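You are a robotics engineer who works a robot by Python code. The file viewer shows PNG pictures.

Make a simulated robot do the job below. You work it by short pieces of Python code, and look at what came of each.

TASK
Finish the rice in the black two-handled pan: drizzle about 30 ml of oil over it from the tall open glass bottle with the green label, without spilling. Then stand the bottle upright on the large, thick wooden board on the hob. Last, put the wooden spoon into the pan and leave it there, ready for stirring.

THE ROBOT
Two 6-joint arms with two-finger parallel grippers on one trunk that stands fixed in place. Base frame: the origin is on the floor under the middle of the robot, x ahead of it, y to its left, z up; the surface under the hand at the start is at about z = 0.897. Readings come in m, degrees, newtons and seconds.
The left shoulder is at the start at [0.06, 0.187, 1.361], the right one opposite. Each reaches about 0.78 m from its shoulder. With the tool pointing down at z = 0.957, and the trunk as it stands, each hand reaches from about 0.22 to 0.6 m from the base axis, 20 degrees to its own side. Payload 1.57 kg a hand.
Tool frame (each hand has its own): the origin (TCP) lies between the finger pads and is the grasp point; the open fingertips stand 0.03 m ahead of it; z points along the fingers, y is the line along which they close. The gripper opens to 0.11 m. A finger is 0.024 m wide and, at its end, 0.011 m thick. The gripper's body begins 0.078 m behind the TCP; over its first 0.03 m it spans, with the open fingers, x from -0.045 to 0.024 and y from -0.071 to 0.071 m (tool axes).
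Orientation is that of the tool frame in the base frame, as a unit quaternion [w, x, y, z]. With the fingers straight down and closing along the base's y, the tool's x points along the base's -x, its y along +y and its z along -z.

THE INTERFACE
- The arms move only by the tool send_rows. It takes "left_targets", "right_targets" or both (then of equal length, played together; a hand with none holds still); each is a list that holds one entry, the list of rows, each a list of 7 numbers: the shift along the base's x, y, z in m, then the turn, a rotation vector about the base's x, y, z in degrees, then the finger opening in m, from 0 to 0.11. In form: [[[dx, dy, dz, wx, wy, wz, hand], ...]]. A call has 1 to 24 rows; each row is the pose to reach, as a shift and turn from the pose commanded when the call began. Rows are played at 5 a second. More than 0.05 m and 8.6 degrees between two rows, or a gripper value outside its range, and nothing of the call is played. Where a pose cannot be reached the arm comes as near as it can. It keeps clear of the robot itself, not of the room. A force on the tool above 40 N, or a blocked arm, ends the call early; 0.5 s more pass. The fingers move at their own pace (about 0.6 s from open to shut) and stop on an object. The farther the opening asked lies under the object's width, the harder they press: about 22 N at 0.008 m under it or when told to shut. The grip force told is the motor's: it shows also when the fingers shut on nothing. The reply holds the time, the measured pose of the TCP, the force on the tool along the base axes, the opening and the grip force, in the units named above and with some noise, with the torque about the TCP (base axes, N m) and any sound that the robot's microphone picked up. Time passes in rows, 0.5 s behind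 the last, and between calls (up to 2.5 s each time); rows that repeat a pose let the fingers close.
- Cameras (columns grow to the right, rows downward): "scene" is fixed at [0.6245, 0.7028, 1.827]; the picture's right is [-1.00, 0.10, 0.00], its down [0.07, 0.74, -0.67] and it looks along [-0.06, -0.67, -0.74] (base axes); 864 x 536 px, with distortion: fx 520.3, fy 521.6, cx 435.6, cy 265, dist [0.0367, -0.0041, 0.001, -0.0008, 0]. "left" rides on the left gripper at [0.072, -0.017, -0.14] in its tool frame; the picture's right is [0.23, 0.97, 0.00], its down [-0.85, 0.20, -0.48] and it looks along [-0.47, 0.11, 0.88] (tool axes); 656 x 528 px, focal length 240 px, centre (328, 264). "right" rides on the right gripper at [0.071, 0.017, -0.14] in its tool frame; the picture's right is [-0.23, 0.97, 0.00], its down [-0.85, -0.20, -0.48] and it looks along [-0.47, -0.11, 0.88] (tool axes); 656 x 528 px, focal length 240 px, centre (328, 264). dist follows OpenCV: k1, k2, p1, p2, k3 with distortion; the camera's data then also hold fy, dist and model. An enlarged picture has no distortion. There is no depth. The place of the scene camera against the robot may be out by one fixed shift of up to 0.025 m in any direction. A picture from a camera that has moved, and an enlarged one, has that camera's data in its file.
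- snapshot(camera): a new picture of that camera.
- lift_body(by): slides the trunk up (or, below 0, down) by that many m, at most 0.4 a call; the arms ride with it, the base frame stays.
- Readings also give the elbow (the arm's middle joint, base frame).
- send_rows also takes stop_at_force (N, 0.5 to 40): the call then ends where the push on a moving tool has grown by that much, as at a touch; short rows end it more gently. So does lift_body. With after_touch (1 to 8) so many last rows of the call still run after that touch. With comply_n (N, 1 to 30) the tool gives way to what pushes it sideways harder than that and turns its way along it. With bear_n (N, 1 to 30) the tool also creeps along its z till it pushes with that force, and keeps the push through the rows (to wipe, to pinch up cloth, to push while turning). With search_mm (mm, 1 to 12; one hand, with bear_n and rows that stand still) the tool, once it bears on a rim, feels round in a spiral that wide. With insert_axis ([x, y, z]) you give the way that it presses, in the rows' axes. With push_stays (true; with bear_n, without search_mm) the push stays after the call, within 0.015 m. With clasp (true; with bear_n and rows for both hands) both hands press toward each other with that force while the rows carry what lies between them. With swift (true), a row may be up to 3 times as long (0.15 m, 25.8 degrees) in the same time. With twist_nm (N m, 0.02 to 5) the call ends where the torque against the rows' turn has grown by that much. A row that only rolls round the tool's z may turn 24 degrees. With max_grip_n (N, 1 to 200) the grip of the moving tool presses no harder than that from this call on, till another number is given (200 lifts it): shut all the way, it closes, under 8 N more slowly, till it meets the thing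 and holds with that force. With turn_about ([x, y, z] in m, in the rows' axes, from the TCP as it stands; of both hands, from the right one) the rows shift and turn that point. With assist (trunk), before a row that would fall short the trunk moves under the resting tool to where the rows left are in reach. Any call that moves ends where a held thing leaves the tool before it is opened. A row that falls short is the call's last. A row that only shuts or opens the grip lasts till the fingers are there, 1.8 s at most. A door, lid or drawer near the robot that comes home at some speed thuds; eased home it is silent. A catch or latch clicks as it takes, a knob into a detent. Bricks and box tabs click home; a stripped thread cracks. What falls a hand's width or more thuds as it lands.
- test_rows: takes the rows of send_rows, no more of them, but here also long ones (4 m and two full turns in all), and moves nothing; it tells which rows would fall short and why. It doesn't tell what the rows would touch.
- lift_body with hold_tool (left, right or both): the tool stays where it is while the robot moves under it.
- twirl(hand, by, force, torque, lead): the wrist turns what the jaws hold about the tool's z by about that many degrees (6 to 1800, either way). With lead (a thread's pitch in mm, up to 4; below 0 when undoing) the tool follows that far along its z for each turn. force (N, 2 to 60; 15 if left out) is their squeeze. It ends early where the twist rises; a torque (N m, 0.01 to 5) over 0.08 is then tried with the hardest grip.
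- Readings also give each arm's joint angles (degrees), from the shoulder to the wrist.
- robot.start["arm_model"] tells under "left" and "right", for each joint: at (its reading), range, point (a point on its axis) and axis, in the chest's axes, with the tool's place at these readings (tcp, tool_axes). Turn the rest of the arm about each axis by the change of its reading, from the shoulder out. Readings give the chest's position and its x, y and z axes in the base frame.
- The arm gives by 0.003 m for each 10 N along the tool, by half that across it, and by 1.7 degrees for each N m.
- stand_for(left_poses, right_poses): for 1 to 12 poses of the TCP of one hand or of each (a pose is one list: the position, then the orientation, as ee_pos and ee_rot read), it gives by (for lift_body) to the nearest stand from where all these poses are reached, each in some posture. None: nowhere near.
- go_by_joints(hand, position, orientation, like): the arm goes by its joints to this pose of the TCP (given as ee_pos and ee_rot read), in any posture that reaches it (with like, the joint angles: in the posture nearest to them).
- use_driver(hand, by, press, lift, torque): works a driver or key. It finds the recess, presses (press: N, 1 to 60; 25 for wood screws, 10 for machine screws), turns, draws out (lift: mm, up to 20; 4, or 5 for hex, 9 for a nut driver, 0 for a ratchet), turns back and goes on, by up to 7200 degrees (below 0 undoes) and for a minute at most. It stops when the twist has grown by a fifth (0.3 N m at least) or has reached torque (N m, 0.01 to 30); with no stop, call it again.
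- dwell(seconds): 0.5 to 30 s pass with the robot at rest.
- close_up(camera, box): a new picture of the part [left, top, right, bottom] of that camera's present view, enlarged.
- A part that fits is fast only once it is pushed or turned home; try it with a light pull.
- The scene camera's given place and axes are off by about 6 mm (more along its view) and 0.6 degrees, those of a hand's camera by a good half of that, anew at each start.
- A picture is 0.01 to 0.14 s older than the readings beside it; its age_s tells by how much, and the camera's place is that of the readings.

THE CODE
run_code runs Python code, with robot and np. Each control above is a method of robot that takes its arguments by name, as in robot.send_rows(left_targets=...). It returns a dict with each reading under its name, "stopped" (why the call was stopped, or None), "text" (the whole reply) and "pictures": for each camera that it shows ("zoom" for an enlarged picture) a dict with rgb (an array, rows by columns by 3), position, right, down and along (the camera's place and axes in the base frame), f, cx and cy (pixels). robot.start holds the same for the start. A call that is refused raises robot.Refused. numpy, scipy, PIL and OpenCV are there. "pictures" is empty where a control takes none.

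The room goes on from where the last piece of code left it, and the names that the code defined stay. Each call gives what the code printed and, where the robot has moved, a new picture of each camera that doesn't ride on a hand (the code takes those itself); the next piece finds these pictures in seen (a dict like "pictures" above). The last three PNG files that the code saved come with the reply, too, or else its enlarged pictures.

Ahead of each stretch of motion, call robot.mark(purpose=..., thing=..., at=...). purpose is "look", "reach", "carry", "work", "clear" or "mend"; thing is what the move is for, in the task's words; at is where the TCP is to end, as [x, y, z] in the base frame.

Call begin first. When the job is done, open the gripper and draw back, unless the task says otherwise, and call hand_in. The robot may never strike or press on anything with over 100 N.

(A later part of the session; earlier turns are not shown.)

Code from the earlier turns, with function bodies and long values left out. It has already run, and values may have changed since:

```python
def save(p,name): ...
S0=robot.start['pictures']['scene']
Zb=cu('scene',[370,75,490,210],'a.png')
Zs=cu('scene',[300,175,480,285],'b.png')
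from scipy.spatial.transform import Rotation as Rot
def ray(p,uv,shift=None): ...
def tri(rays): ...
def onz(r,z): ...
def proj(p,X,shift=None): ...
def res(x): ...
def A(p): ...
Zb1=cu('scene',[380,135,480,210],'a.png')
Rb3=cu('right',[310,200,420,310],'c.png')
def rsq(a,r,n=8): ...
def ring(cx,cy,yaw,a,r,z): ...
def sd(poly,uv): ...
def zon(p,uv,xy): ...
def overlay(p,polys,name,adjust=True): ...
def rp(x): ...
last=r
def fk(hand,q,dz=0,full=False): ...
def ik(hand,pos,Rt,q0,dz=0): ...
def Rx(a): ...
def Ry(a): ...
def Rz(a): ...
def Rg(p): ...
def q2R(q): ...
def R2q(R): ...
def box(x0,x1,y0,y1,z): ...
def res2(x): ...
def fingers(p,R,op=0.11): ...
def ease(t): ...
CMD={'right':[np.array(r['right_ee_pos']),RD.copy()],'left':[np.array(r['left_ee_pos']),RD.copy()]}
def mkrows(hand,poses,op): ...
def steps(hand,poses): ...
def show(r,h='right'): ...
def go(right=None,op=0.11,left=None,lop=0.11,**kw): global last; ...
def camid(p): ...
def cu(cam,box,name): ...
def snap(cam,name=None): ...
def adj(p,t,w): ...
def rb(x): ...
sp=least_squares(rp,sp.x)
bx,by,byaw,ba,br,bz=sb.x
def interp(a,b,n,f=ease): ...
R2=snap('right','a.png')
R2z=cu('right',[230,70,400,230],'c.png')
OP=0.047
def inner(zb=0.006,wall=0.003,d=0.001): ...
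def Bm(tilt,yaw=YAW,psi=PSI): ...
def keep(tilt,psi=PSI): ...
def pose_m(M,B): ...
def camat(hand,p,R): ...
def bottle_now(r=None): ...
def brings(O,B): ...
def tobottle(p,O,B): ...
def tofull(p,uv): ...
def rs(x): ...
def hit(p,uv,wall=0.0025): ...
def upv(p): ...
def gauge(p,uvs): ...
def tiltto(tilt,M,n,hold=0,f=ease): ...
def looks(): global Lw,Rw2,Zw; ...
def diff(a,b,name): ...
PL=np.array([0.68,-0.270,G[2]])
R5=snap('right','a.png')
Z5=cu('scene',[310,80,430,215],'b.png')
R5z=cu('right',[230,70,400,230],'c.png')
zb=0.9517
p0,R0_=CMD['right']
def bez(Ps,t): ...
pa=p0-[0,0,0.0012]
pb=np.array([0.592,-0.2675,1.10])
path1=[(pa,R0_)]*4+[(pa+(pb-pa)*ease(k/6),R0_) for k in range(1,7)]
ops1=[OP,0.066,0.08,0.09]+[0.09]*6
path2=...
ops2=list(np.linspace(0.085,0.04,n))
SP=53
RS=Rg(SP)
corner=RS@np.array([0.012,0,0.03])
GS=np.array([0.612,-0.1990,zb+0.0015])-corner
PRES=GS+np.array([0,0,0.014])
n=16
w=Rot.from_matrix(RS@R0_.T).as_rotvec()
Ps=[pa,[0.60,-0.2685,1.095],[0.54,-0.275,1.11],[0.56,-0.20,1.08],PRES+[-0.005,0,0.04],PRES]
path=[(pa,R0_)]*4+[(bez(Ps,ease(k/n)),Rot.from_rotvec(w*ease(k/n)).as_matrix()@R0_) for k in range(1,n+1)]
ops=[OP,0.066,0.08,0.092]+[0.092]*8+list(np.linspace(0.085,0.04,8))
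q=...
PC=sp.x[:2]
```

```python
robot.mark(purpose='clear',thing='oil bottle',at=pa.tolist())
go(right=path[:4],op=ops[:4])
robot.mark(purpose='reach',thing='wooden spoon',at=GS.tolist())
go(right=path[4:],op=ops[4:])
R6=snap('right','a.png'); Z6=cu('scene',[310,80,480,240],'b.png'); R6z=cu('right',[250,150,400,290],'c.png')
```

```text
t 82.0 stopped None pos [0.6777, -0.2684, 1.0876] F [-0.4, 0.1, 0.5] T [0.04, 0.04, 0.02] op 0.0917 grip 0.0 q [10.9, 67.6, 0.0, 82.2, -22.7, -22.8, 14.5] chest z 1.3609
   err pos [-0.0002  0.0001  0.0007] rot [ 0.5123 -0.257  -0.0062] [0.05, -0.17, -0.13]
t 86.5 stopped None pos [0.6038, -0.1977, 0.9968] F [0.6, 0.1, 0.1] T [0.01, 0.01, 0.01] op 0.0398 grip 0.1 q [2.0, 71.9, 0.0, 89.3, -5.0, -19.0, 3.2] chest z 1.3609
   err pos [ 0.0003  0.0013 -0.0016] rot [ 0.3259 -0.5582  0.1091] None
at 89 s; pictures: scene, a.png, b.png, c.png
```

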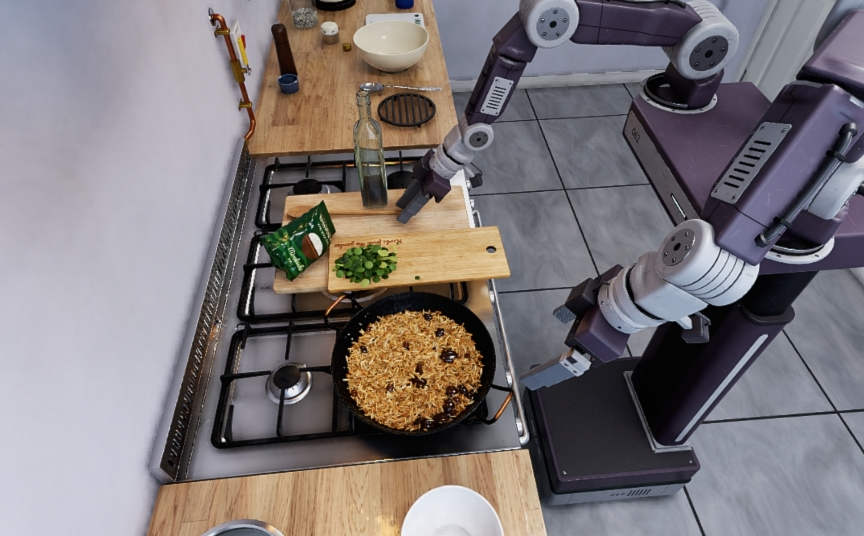

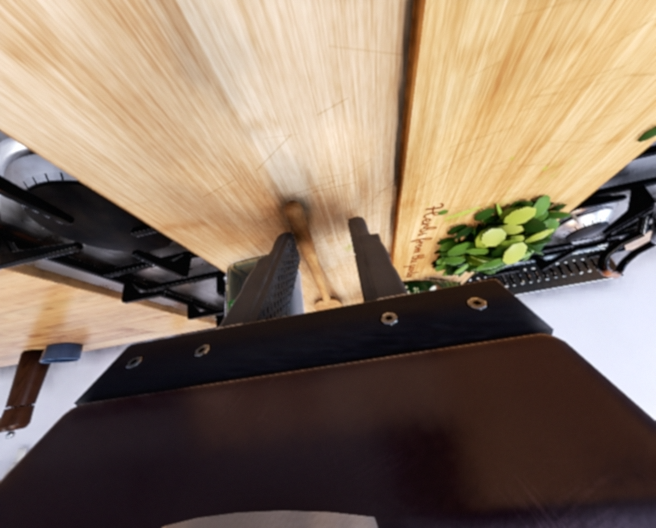

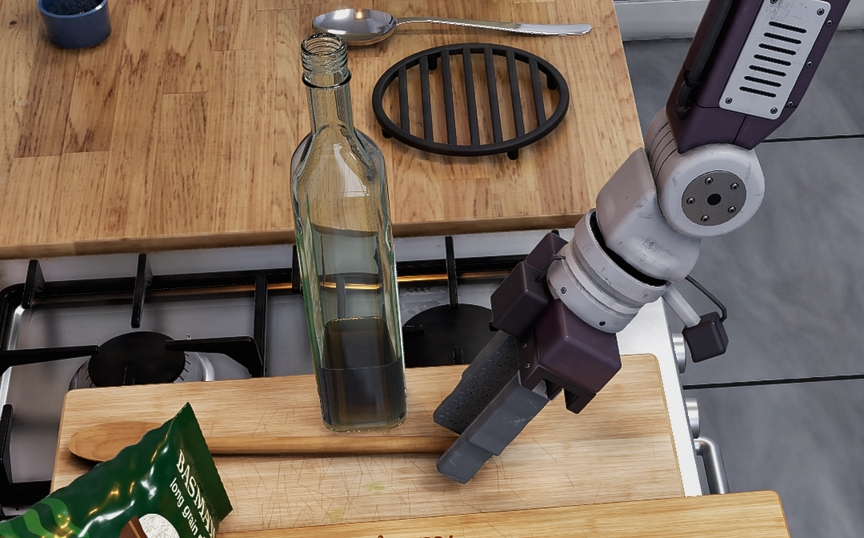

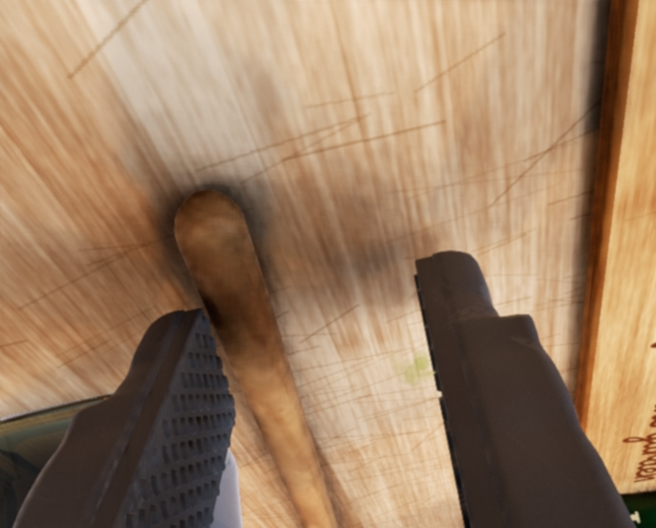

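```python
print(last['text'])
Z7=cu('scene',[275,175,425,250],'a.png')
R7z=cu('right',[250,190,400,320],'b.png')
S7=snap('scene'); diff(S7,S0,'c.png')
for p,uv in [(R6z,(205,190)),(R6z,(213,230)),(R6z,(262,400)),(R6z,(310,520)),(Z6,(430,441)),(Z6,(320,443)),(Z6,(210,443)),(Z6,(70,443))]:
    print(onz(ray(A(p),uv),0.9590))
print('oil',zon(Z6,(363,371),(0.68,-0.2685+0.029)), 'mouth',zon(Z6,(324,44),(0.68,-0.2685)))
```

```text
clock: 86.5
left_ee_pos: [0.4267, 0.3356, 1.2169]
left_ee_rot: [0.221, 0.291, 0.928, -0.069]
left_contact_force: [-0.4, 0.2, 0.0]
left_torque: [0.03, 0.02, 0.0]
left_opening: 0.1099
left_gripper_force: 0.0
left_joint angles: [37.4, 26.1, 0.0, 113.2, 42.1, 39.9, -104.9]
left_elbow: [0.181, 0.2814, 1.6019]
right_ee_pos: [0.6038, -0.1977, 0.9968]
right_ee_rot: [0.322, 0.0, 0.947, 0.003]
right_contact_force: [0.6, 0.1, 0.1]
right_torque: [0.01, 0.01, 0.01]
right_opening: 0.0398
right_gripper_force: 0.1
right_joint angles: [2.0, 71.9, 0.0, 89.3, -5.0, -19.0, 3.2]
right_elbow: [0.3417, -0.1998, 1.418]
right joints allow a turn about the tool's z of: [170.0, -170.0]
trunk travel left (down, up): [-0.889, 0.101]
chest position: [0.002, 0.0009, 1.3609]
chest axes: [[1.0, 0.0, -0.0016], [0.0, 1.0, -0.0005], [0.0016, 0.0005, 1.0]]
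[ 0.5867 -0.2153  0.959 ]
[ 0.5975 -0.2174  0.959 ]
[ 0.6668 -0.2267  0.959 ]
[ 0.7631 -0.2351  0.959 ]
[ 0.6365 -0.2221  0.959 ]
[ 0.7148 -0.2278  0.959 ]
[ 0.793  -0.2356  0.959 ]
[ 0.8925 -0.2455  0.959 ]
oil [ 0.6792 -0.2395  1.0129] mouth [ 0.6816 -0.2684  1.2469]
at 94 s; pictures: a.png, b.png, c.png
```

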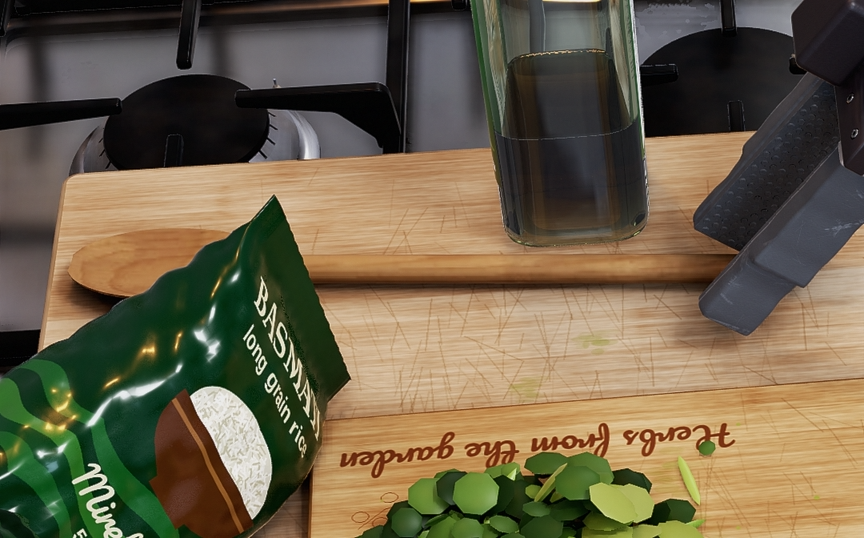

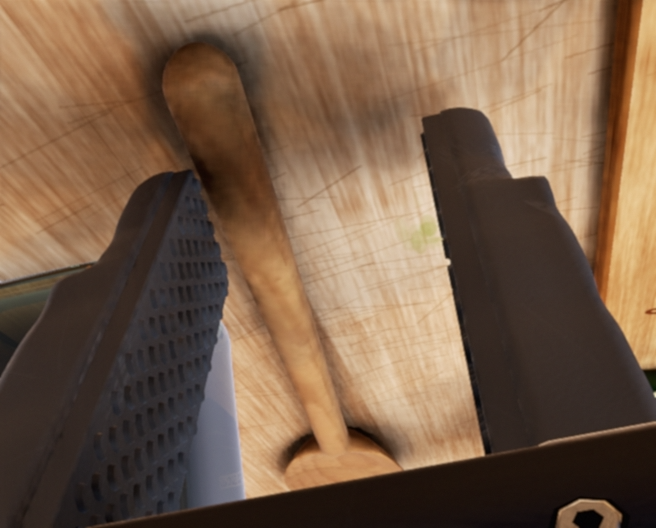

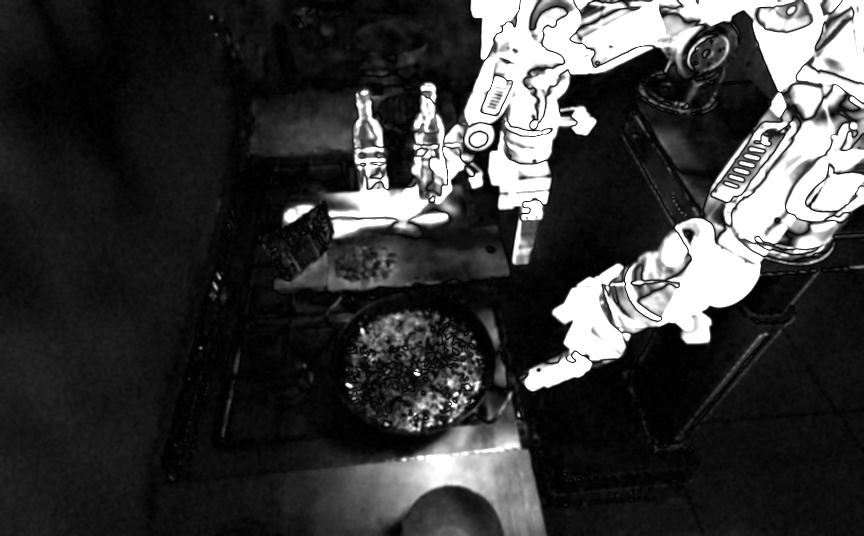

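```python
RS=Rz(-5.7)@Rg(SP); corner=RS@np.array([0.012,0,0.03])
GS=np.array([0.619,-0.2205,zb+0.001])-corner; print(GS)
p0,R0_=CMD['right']; w=Rot.from_matrix(RS@R0_.T).as_rotvec(); n=7
Ps=[p0,p0+[0,-0.002,0.008],GS+[0,-0.001,0.026],GS+[0,0,0.02],GS+[0,0,0.008]]
path=[(bez(Ps,ease(k/n)),Rot.from_rotvec(w*ease(min(1,k/(n-2)))).as_matrix()@R0_) for k in range(1,n+1)]
robot.mark(purpose='reach',thing='wooden spoon',at=GS.tolist())
go(right=path,op=0.04)
if not last['stopped']:
    go(right=[(GS+[0,0,0.008-0.002*k],RS) for k in range(1,8)],op=0.04,stop_at_force=3)
R8=cu('right',[250,150,400,290],'a.png'); Z8=cu('scene',[345,160,465,240],'b.png')
```

```text
[ 0.6106 -0.2197  0.9839]
t 96.7 stopped None pos [0.6102, -0.2196, 0.9913] F [1.0, 0.2, -0.3] T [0.03, 0.0, 0.0] op 0.0398 grip 0.0 q [2.8, 73.6, 0.0, 85.9, 4.9, -16.9, -2.1] chest z 1.3609
   err pos [-0.0004  0.0001 -0.0006] rot [ 0.3912 -0.2887  0.1513] None
t 98.4 stopped stopped in row 4 (right hand): the force on the tool changed by as much as was asked; the commanded pose now lies on the row's line, as far along as the tool got pos [0.6132, -0.2198, 0.9877] F [-0.6, -0.6, 0.1] T [-0.01, 0.01, -0.02] op 0.0398 grip 0.1 q [2.7, 74.3, 0.0, 85.1, 5.1, -16.9, -2.4] chest z 1.3608
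   err pos [0. 0. 0.] rot [0. 0. 0.] None
clock: 98.4
left_ee_pos: [0.4271, 0.3354, 1.2167]
left_ee_rot: [0.221, 0.291, 0.928, -0.069]
left_contact_force: [1.0, -0.1, 0.2]
left_torque: [0.01, 0.01, -0.01]
left_opening: 0.1099
left_gripper_force: 0.1
left_joint angles: [37.4, 26.1, 0.0, 113.2, 42.0, 39.9, -104.8]
left_elbow: [0.181, 0.2814, 1.6019]
right_ee_pos: [0.6132, -0.2198, 0.9877]
right_ee_rot: [0.319, 0.048, 0.946, -0.013]
right_contact_force: [-0.6, -0.6, 0.1]
right_torque: [-0.01, 0.01, -0.02]
right_opening: 0.0398
right_gripper_force: 0.1
right_joint angles: [2.7, 74.3, 0.0, 85.1, 5.1, -16.9, -2.4]
right_elbow: [0.3448, -0.2009, 1.4053]
right joints allow a turn about the tool's z of: [170.0, -170.0]
trunk travel left (down, up): [-0.889, 0.101]
chest position: [0.0025, 0.0007, 1.3608]
chest axes: [[1.0, 0.0, -0.002], [0.0, 1.0, -0.0004], [0.002, 0.0004, 1.0]]
stopped in row 4 (right hand): the force on the tool changed by as much as was asked; the commanded pose now lies on the row's line, as far along as the tool got
at 100 s; pictures: scene, a.png, b.png
```

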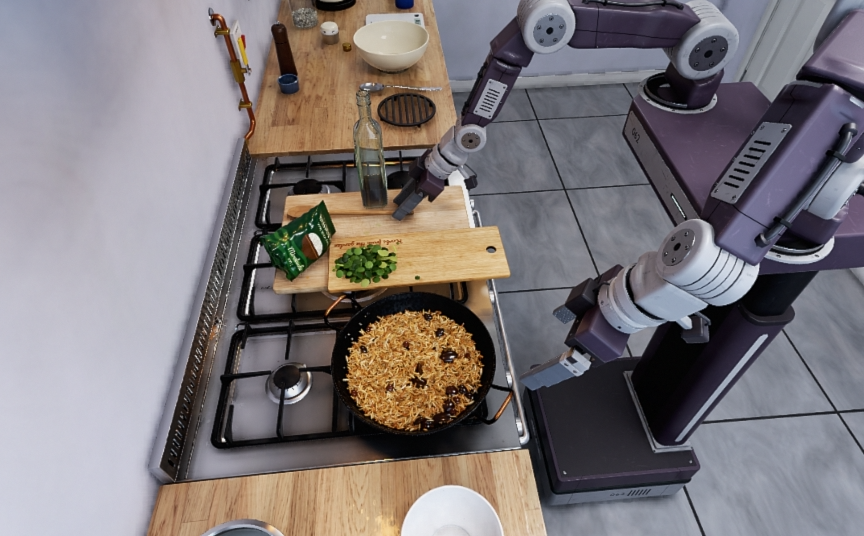

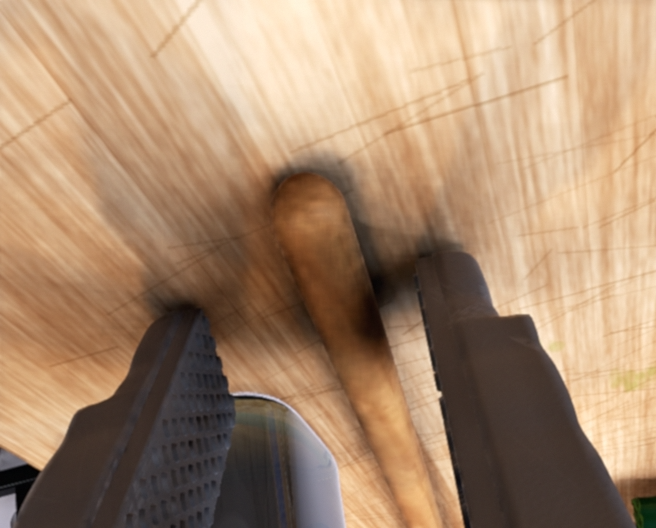

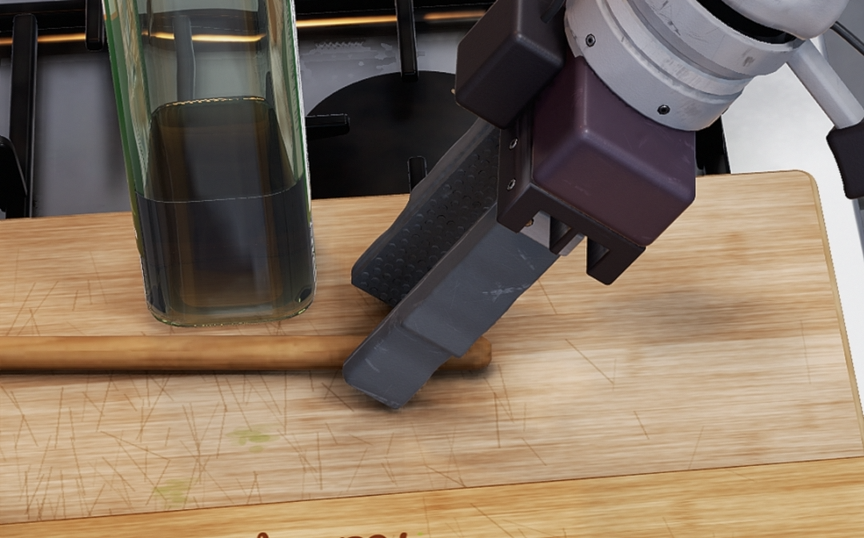

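```python
for uv in [(305,173),(315,215),(355,340),(410,500)]: print(onz(ray(A(R8),uv),0.962))
p0,R0_=CMD['right']; pg=p0+[0,0.003,0.0]
robot.mark(purpose='reach',thing='wooden spoon',at=pg.tolist())
go(right=[(p0+[0,0.002,0.0002],R0_)]+[(pg,R0_)]*3,op=[0.03,0.02,0.012,0.0])
R9=cu('right',[250,170,400,310],'a.png'); Z9=cu('scene',[275,160,465,250],'b.png')
```

```text
[ 0.5823 -0.2147  0.962 ]
[ 0.5925 -0.2164  0.962 ]
[ 0.6343 -0.2212  0.962 ]
[ 0.736  -0.2318  0.962 ]
t 102.6 stopped None pos [0.6118, -0.2174, 0.9889] F [0.3, -0.3, -0.5] T [0.0, -0.01, 0.01] op 0.0114 grip 21.5 q [2.4, 74.1, 0.0, 85.3, 5.8, -16.7, -2.9] chest z 1.3609
   err pos [-0.0014 -0.0006  0.0012] rot [-0.0716  0.0395  0.2223] [-0.25, 0.34, -0.1]
at 105 s; pictures: scene, a.png, b.png
```

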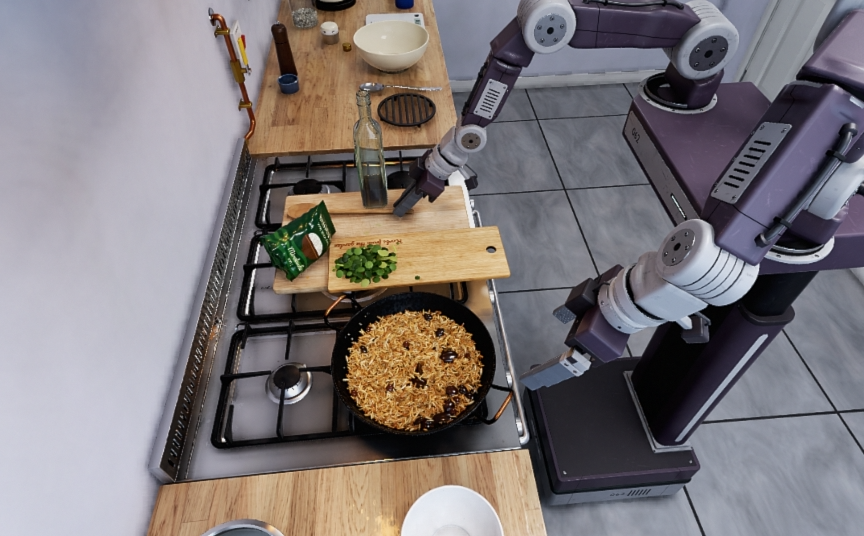

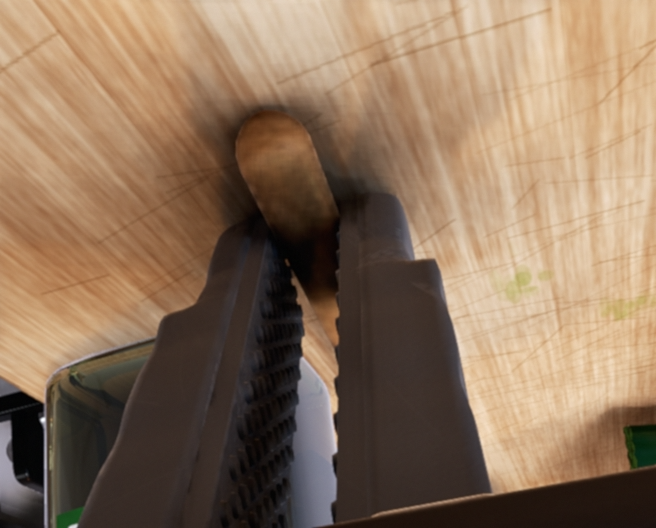

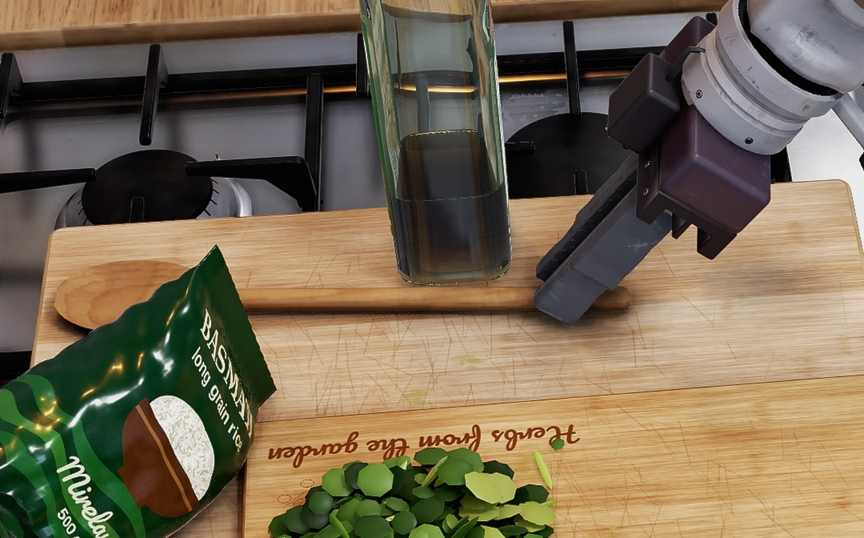

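```python
E0=np.array([0.583,-0.2145,0.962]); D0=Rz(-5.7)
TS=D0.T@(np.array(last['right_ee_pos'])-E0); RTS=D0.T@CMD['right'][1]; print(TS)
p0,R0_=CMD['right']; n=10
p1=np.array([0.555,-0.195,1.115]); R1_=Rz(3)@R0_; w=Rot.from_matrix(R1_@R0_.T).as_rotvec()
Ps=[p0,p0+[-0.003,0.006,0.035],p1-[-0.015,0.008,0.03],p1]
path=[(bez(Ps,ease(k/n)),Rot.from_rotvec(w*ease(k/n)).as_matrix()@R0_) for k in range(1,n+1)]
def spoon_pose(yw,pit,dz,s_rim=0.09):
    d=Rz(yw)@Ry(pit); rimc=np.r_[PC-0.15*Rz(yw)[:2,0],0.989+0.0065+dz]
    return (rimc+d@(TS-[s_rim,0,0]),d@RTS)
robot.mark(purpose='carry',thing='wooden spoon, into the pan',at=spoon_pose(35,11,0)[0].tolist())
go(right=path,op=0.0)
Z10=cu('scene',[260,100,500,250],'a.png'); R10=cu('right',[250,170,400,310],'b.png')
def spoon_now():
    D=q2R(last['right_ee_rot'])@RTS.T; return np.array(last['right_ee_pos'])-D@TS,D
E,D=spoon_now(); overlay(Z10,[np.array([E,E+D[:,0]*0.308])],'a.png')
```

```text
[ 0.0289 -0.      0.0269]
t 107.6 stopped None pos [0.5524, -0.1961, 1.1136] F [0.9, 0.7, -0.8] T [-0.01, 0.06, 0.02] op 0.0113 grip 21.9 q [0.5, 46.1, 0.0, 114.3, 3.3, -17.7, -1.1] chest z 1.3609
   err pos [-0.0026 -0.0011 -0.0014] rot [ 0.1024  0.1705 -0.0588] None
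at 109 s; pictures: scene, b.png, a.png
```

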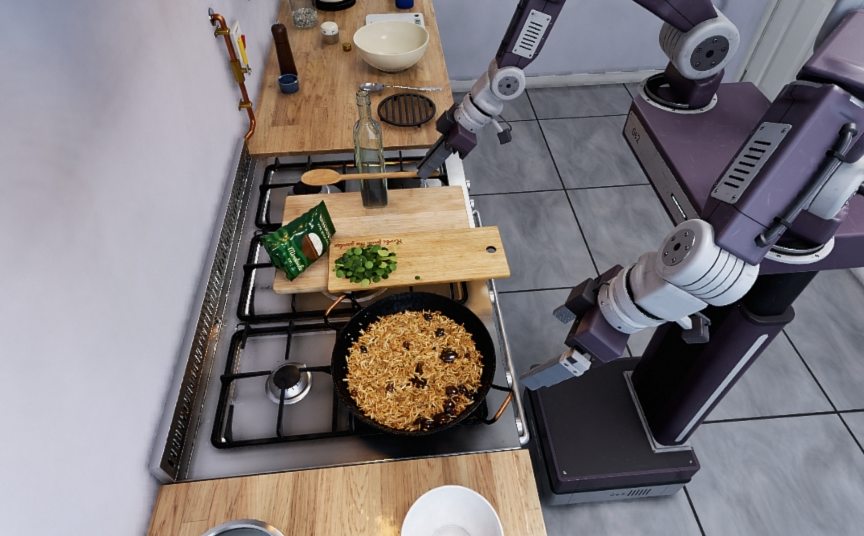

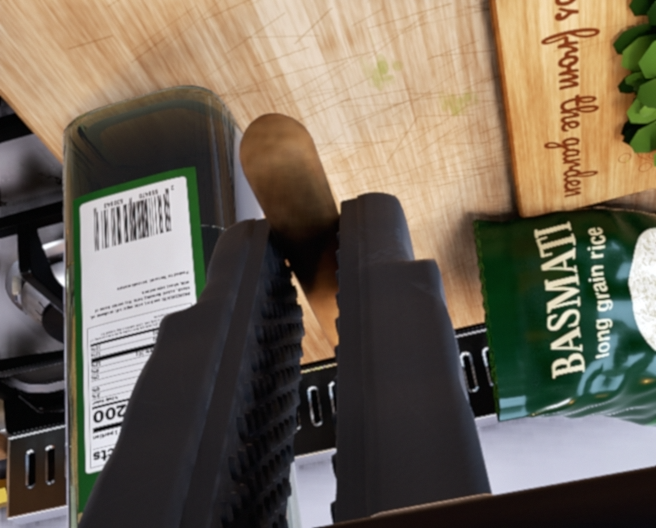

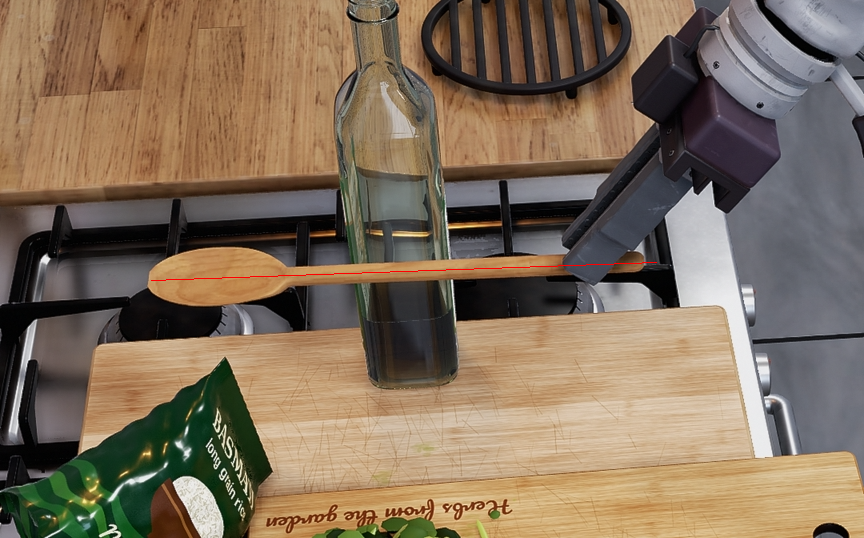

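```python
YW,PT,SR=34.7,13,0.088
pe,Re=spoon_pose(YW,PT,0.012,SR); p0,R0_=CMD['right']; n=18; path=[]; q=np.array(last['right_joint angles'])
SH=np.array([0.061,-0.187])
az=lambda p: np.degrees(np.arctan2(p[1]-SH[1],p[0]-SH[0]))
Ps=[p0,[0.54,-0.07,1.125],[pe[0]+0.02,pe[1]-0.02,1.13],pe+[0,0,0.05],pe]
for k in range(1,n+1):
    t=ease(k/n); p=bez(Ps,t); yw=az(p)+(-2.7-az(p0))*(1-t)**2+(YW-az(pe))*t; pt=PT*ease(np.clip((t-0.35)/0.65,0,1))
    d=Rz(yw)@Ry(pt); path.append((p,d@RTS)); q,e=ik('right',p,d@RTS,q)
    print(p.round(3),np.round(q),round(e,1),'tip',(p+d@([0.308,0,0]-TS)).round(3))
print(steps('right',path))
print(robot.test_rows(right_targets=[mkrows('right',path+[spoon_pose(YW,PT,-0.005,SR)],0.0)])['text'])
```

```text
[ 0.554 -0.191  1.115] [ -0.  47.   0. 114.   4. -17.  -1.] 0.0 tip [ 0.833 -0.201  1.088]
[ 0.553 -0.178  1.116] [ -2.  46.   0. 114.   3. -18.  -1.] 0.0 tip [ 0.832 -0.181  1.089]
[ 0.549 -0.158  1.118] [ -4.  46.   0. 115.   3. -18.  -1.] 0.0 tip [ 0.828 -0.149  1.091]
[ 0.543 -0.132  1.119] [ -7.  45.   0. 116.   3. -18.  -1.] 0.0 tip [ 0.821 -0.107  1.092]
[ 0.535 -0.101  1.121] [-11.  45.   0. 117.   2. -19.  -0.] 0.0 tip [ 0.811 -0.057  1.094]
[ 0.525 -0.068  1.121] [-15.  44.   0. 118.   1. -19.  -0.] 0.0 tip [ 0.797 -0.004  1.094]
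[ 0.513 -0.035  1.121] [-19.  44.   0. 118.   1. -20.   0.] 0.0 tip [0.779 0.049 1.094]
[ 0.501 -0.004  1.119] [-23.  44.   0. 118.   1. -19.   0.] 0.0 tip [0.76  0.099 1.09 ]
[0.489 0.023 1.114] [-26.  45.   0. 117.   0. -17.   1.] 0.0 tip [0.74  0.143 1.079]
[0.478 0.045 1.108] [-29.  46.   0. 114.  -0. -14.   1.] 0.0 tip [0.721 0.178 1.063]
[0.47  0.062 1.1  ] [-31.  47.   0. 112.  -1. -10.   1.] 0.0 tip [0.705 0.203 1.043]
[0.463 0.073 1.091] [-33.  49.   0. 109.  -2.  -7.   2.] 0.0 tip [0.692 0.22  1.023]
[0.458 0.081 1.081] [-34.  51.   0. 107.  -3.  -4.   4.] 0.0 tip [0.683 0.23  1.004]
[0.456 0.085 1.07 ] [-34.  53.   0. 105.  -5.  -3.   5.] 0.0 tip [0.677 0.235 0.987]
[0.454 0.086 1.061] [-35.  54.   0. 103.  -6.  -2.   7.] 0.0 tip [0.674 0.238 0.974]
[0.454 0.087 1.054] [-35.  56.   0. 103.  -6.  -2.   6.] 0.0 tip [0.673 0.238 0.965]
[0.454 0.087 1.049] [-35.  56.   0. 102.  -5.  -3.   6.] 0.0 tip [0.672 0.239 0.96 ]
[0.454 0.087 1.047] [-35.  57.   0. 102.  -5.  -3.   5.] 0.0 tip [0.672 0.239 0.958]
(np.float64(0.0350091997630552), np.float64(4.365058186800962))
every row is in reach
at 113 s; pictures: scene
```

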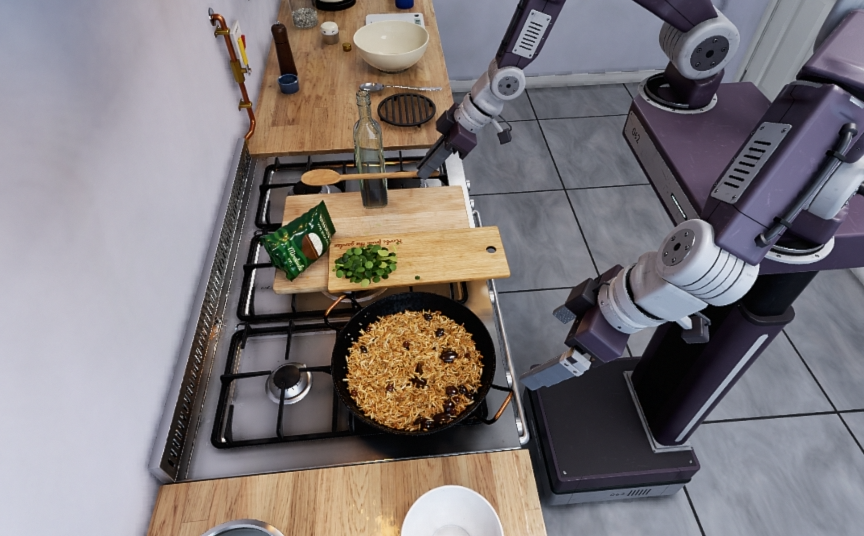

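```python
path=[(p+[0,0,0.007*ease((k+1)/n)],R) for k,(p,R) in enumerate(path)]
robot.mark(purpose='carry',thing='wooden spoon, into the pan',at=spoon_pose(YW,PT,0,SR)[0].tolist())
go(right=path,op=0.0)
Z11=cu('scene',[315,265,535,445],'a.png'); L11=cu('left',[190,140,400,290],'b.png'); R11=cu('right',[250,170,400,310],'c.png')
```

```text
t 117.5 stopped None pos [0.452, 0.0875, 1.0549] F [-0.6, 0.4, -0.1] T [0.0, 0.01, 0.03] op 0.0113 grip 21.4 q [-34.9, 54.8, 0.0, 103.7, -3.6, -3.1, 3.8] chest z 1.3605
   err pos [-0.0017  0.0003  0.0009] rot [ 0.1296 -0.2719  0.2243] None
at 120 s; pictures: scene, a.png, b.png, c.png
```

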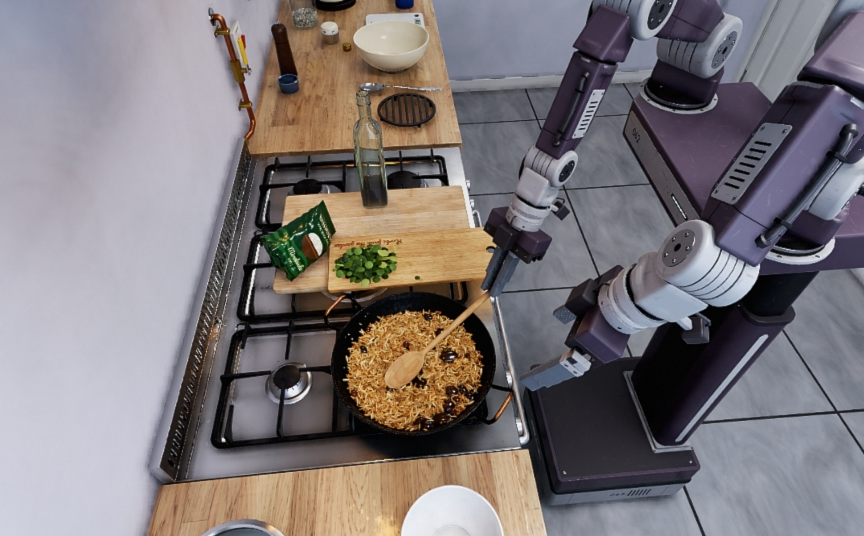

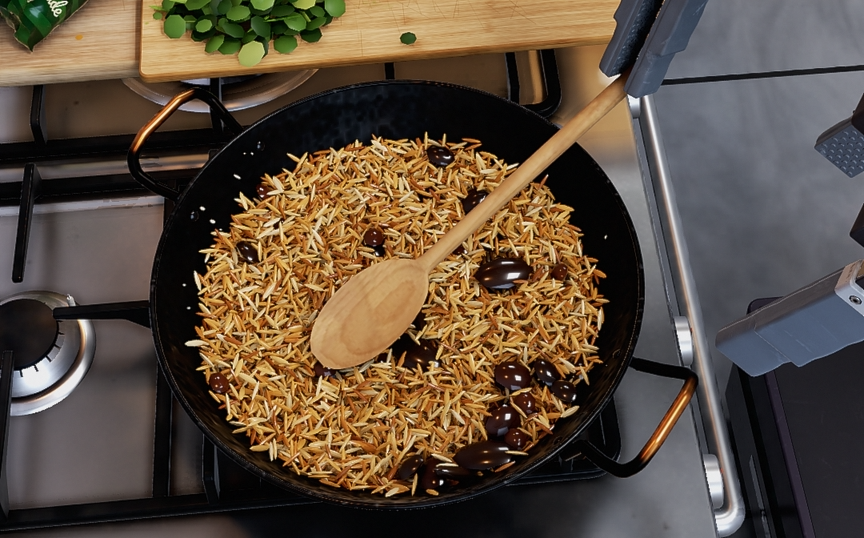

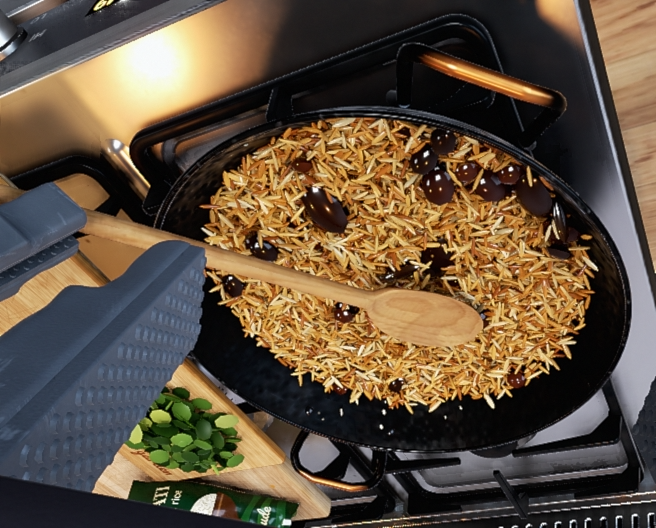

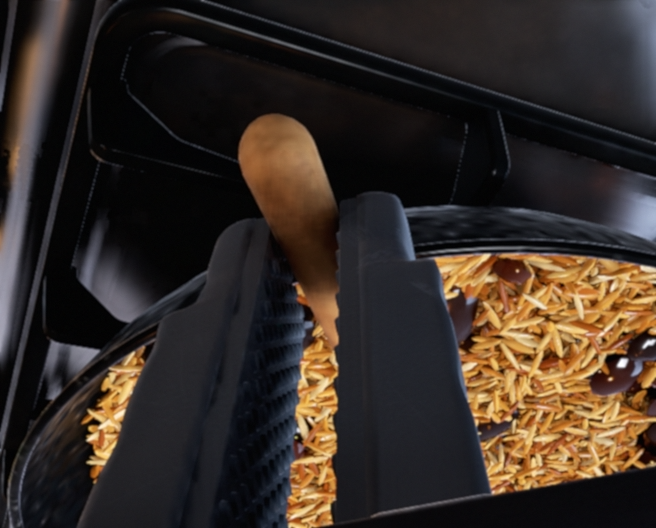

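```python
p0,R0_=CMD['right']
go(right=[(p0-[0,0,0.003*k],R0_) for k in range(1,10)],op=0.0,stop_at_force=2.0)
Z12=cu('scene',[315,265,535,445],'a.png'); L12=cu('left',[190,140,400,290],'b.png'); R12=cu('right',[250,170,400,310],'c.png')
```

```text
t 125.4 stopped stopped in row 9 (right hand): the force on the tool changed by as much as was asked; the commanded pose now lies on the row's line, as far along as the tool got pos [0.4516, 0.0889, 1.0328] F [1.1, -1.2, -0.3] T [-0.03, 0.07, -0.02] op 0.0113 grip 21.4 q [-35.0, 58.4, 0.0, 102.1, -1.2, -5.1, 1.5] chest z 1.3605
   err pos [0. 0. 0.] rot [0. 0. 0.] None
clock: 125.4
left_ee_pos: [0.4271, 0.336, 1.2149]
left_ee_rot: [0.221, 0.291, 0.928, -0.07]
left_contact_force: [0.7, 0.3, 0.4]
left_torque: [0.04, -0.01, 0.0]
left_opening: 0.1099
left_gripper_force: 0.0
left_joint angles: [37.3, 26.1, 0.0, 113.2, 42.0, 39.8, -104.7]
left_elbow: [0.181, 0.2814, 1.6019]
right_ee_pos: [0.4516, 0.0889, 1.0328]
right_ee_rot: [0.202, -0.292, 0.933, 0.065]
right_contact_force: [1.1, -1.2, -0.3]
right_torque: [-0.03, 0.07, -0.02]
right_opening: 0.0113
right_gripper_force: 21.4
right_joint angles: [-35.0, 58.4, 0.0, 102.1, -1.2, -5.1, 1.5]
right_elbow: [0.2741, -0.038, 1.4834]
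right joints allow a turn about the tool's z of: [180.0, -180.0]
trunk travel left (down, up): [-0.889, 0.101]
chest position: [0.0028, 0.0014, 1.3605]
chest axes: [[1.0, 0.0, -0.0015], [0.0, 1.0, -0.0014], [0.0015, 0.0014, 1.0]]
stopped in row 9 (right hand): the force on the tool changed by as much as was asked; the commanded pose now lies on the row's line, as far along as the tool got
at 128 s; pictures: scene, a.png, b.png, c.png
```

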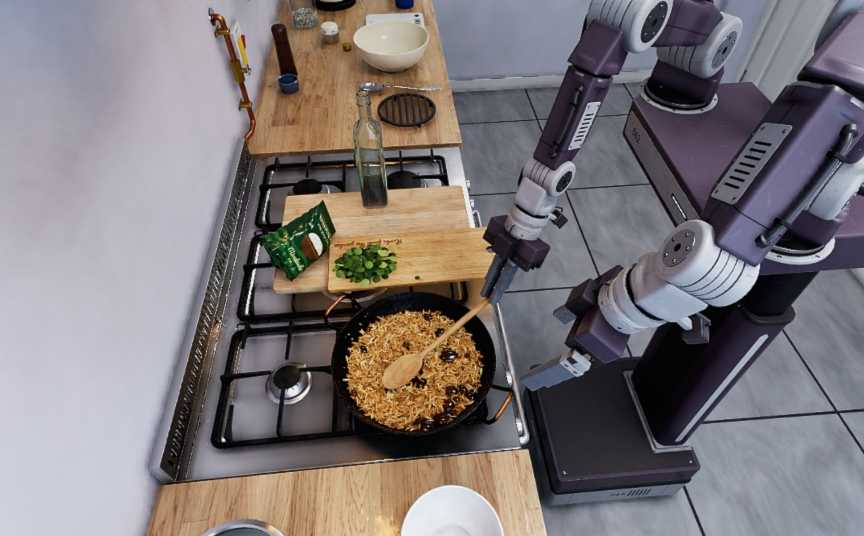

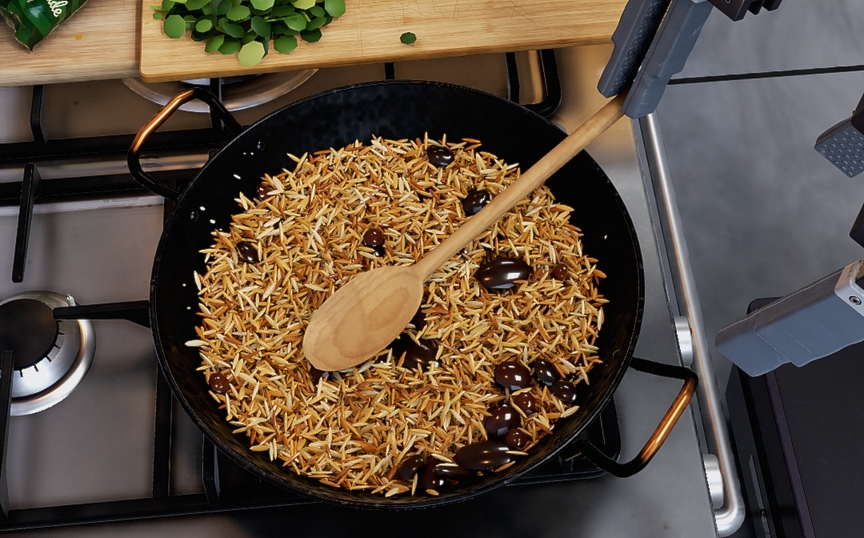

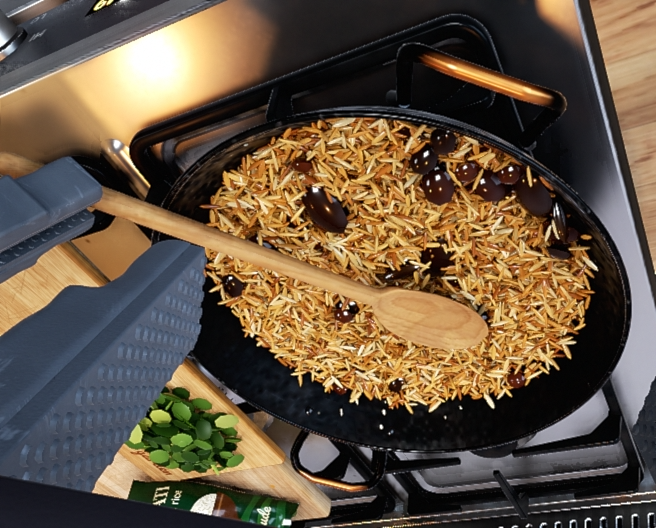

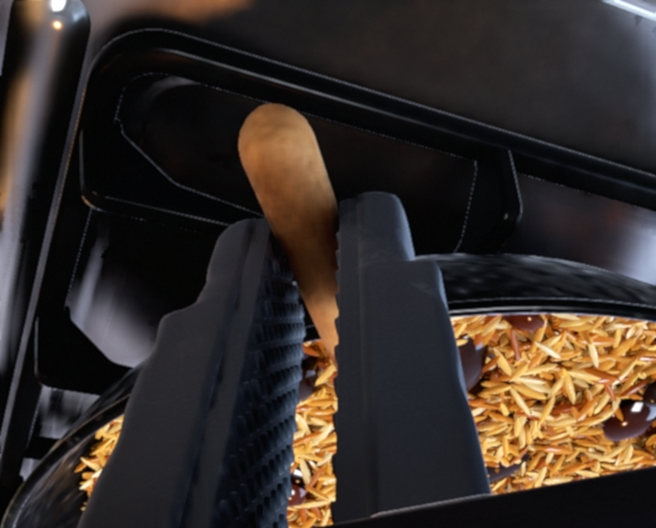

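```python
p0,R0_=CMD['right']; pz=p0-R0_[:,2]*0.15+[0,0,0.01]; n=9
path=[(p0,R0_)]*3+[(p0+(pz-p0)*ease(k/n),R0_) for k in range(1,n+1)]
robot.mark(purpose='clear',thing='wooden spoon',at=pz.tolist())
go(right=path,op=[0.017,0.028,0.04]+[0.055]*n)
Z13=cu('scene',[315,265,535,445],'a.png'); L13=cu('left',[170,130,400,290],'b.png'); Z14=cu('scene',[325,140,425,215],'c.png')
```

```text
t 132.6 stopped None pos [0.4018, 0.0528, 1.1805] F [-0.1, -0.2, 1.0] T [0.06, -0.02, -0.01] op 0.0551 grip 0.1 q [-35.2, 26.5, 0.0, 122.5, -0.7, 6.6, 1.1] chest z 1.361
   err pos [ 0.001  -0.0002  0.0012] rot [-0.2472  0.04   -0.0388] None
at 135 s; pictures: scene, a.png, b.png, c.png
```

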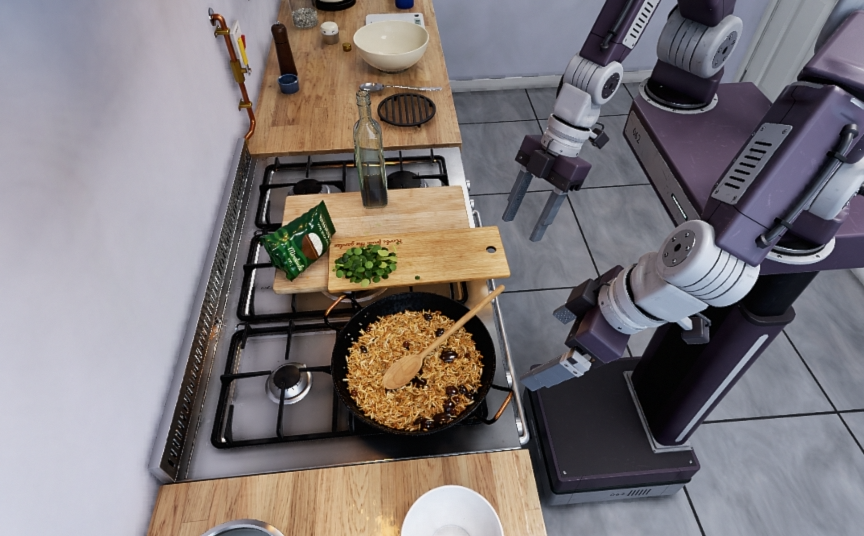

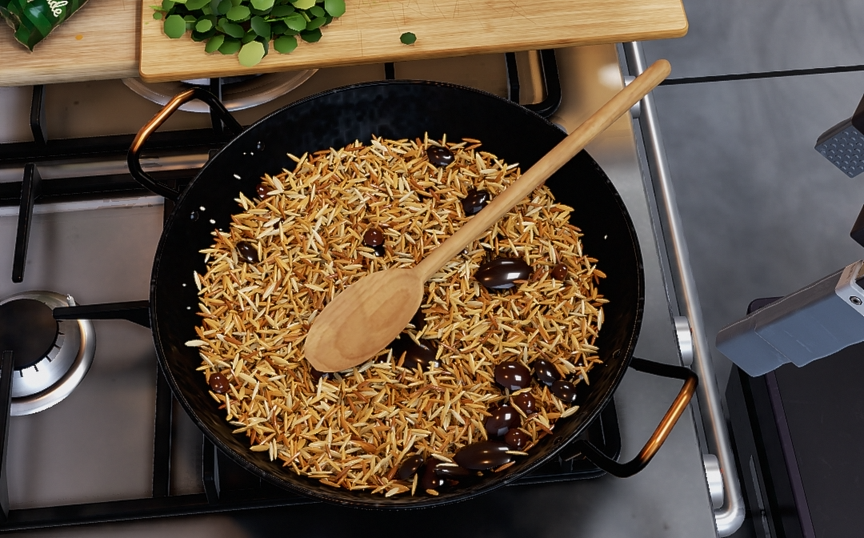

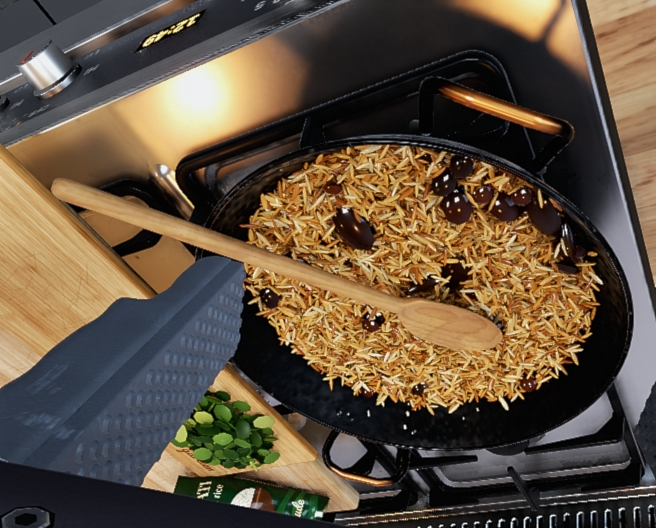

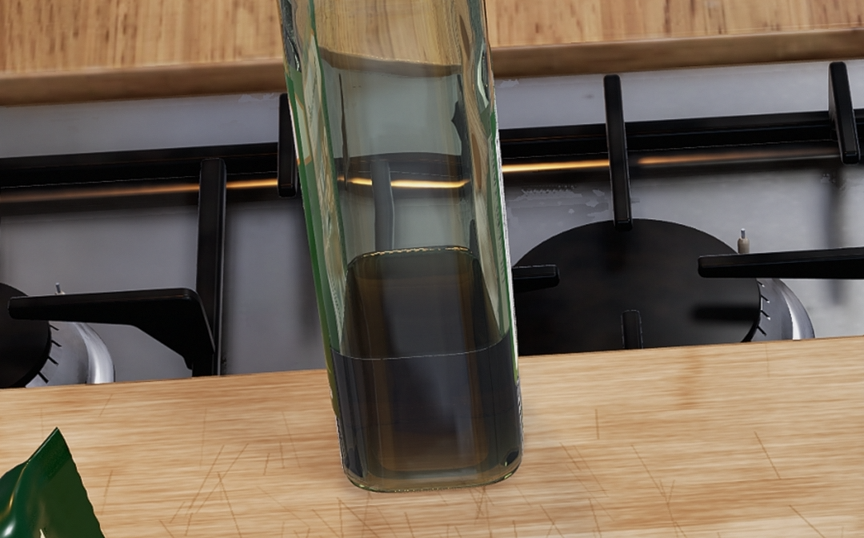

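```python
def lvl(p,b,l):
    X=onz(ray(A(p),b),0.955); return zon(p,l,X[:2])[2]-0.955
h0=lvl(Zb1,(435,473),(435,309)); h1=lvl(Z14,(434,490),(424,356))
print(h0,h1,(h0-h1)*1000,'mm ->',(h0-h1)*1000*2.8,(h0-h1)*1000*3.08,'ml')
Z15=cu('scene',[315,265,535,445],None); diff(Z15,Z13,'a.png')
```

```text
0.07158725861723003 0.058692452574508835 12.894806042721196 mm -> 36.10545691961935 39.71600261158129 ml
at 138 s; pictures: a.png
```

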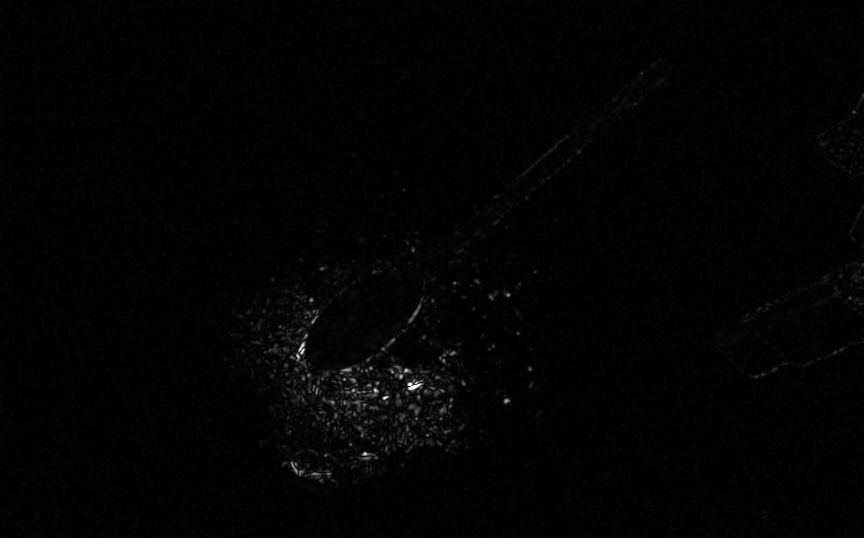

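Request:
hand_in()

```text
Handed in.
```

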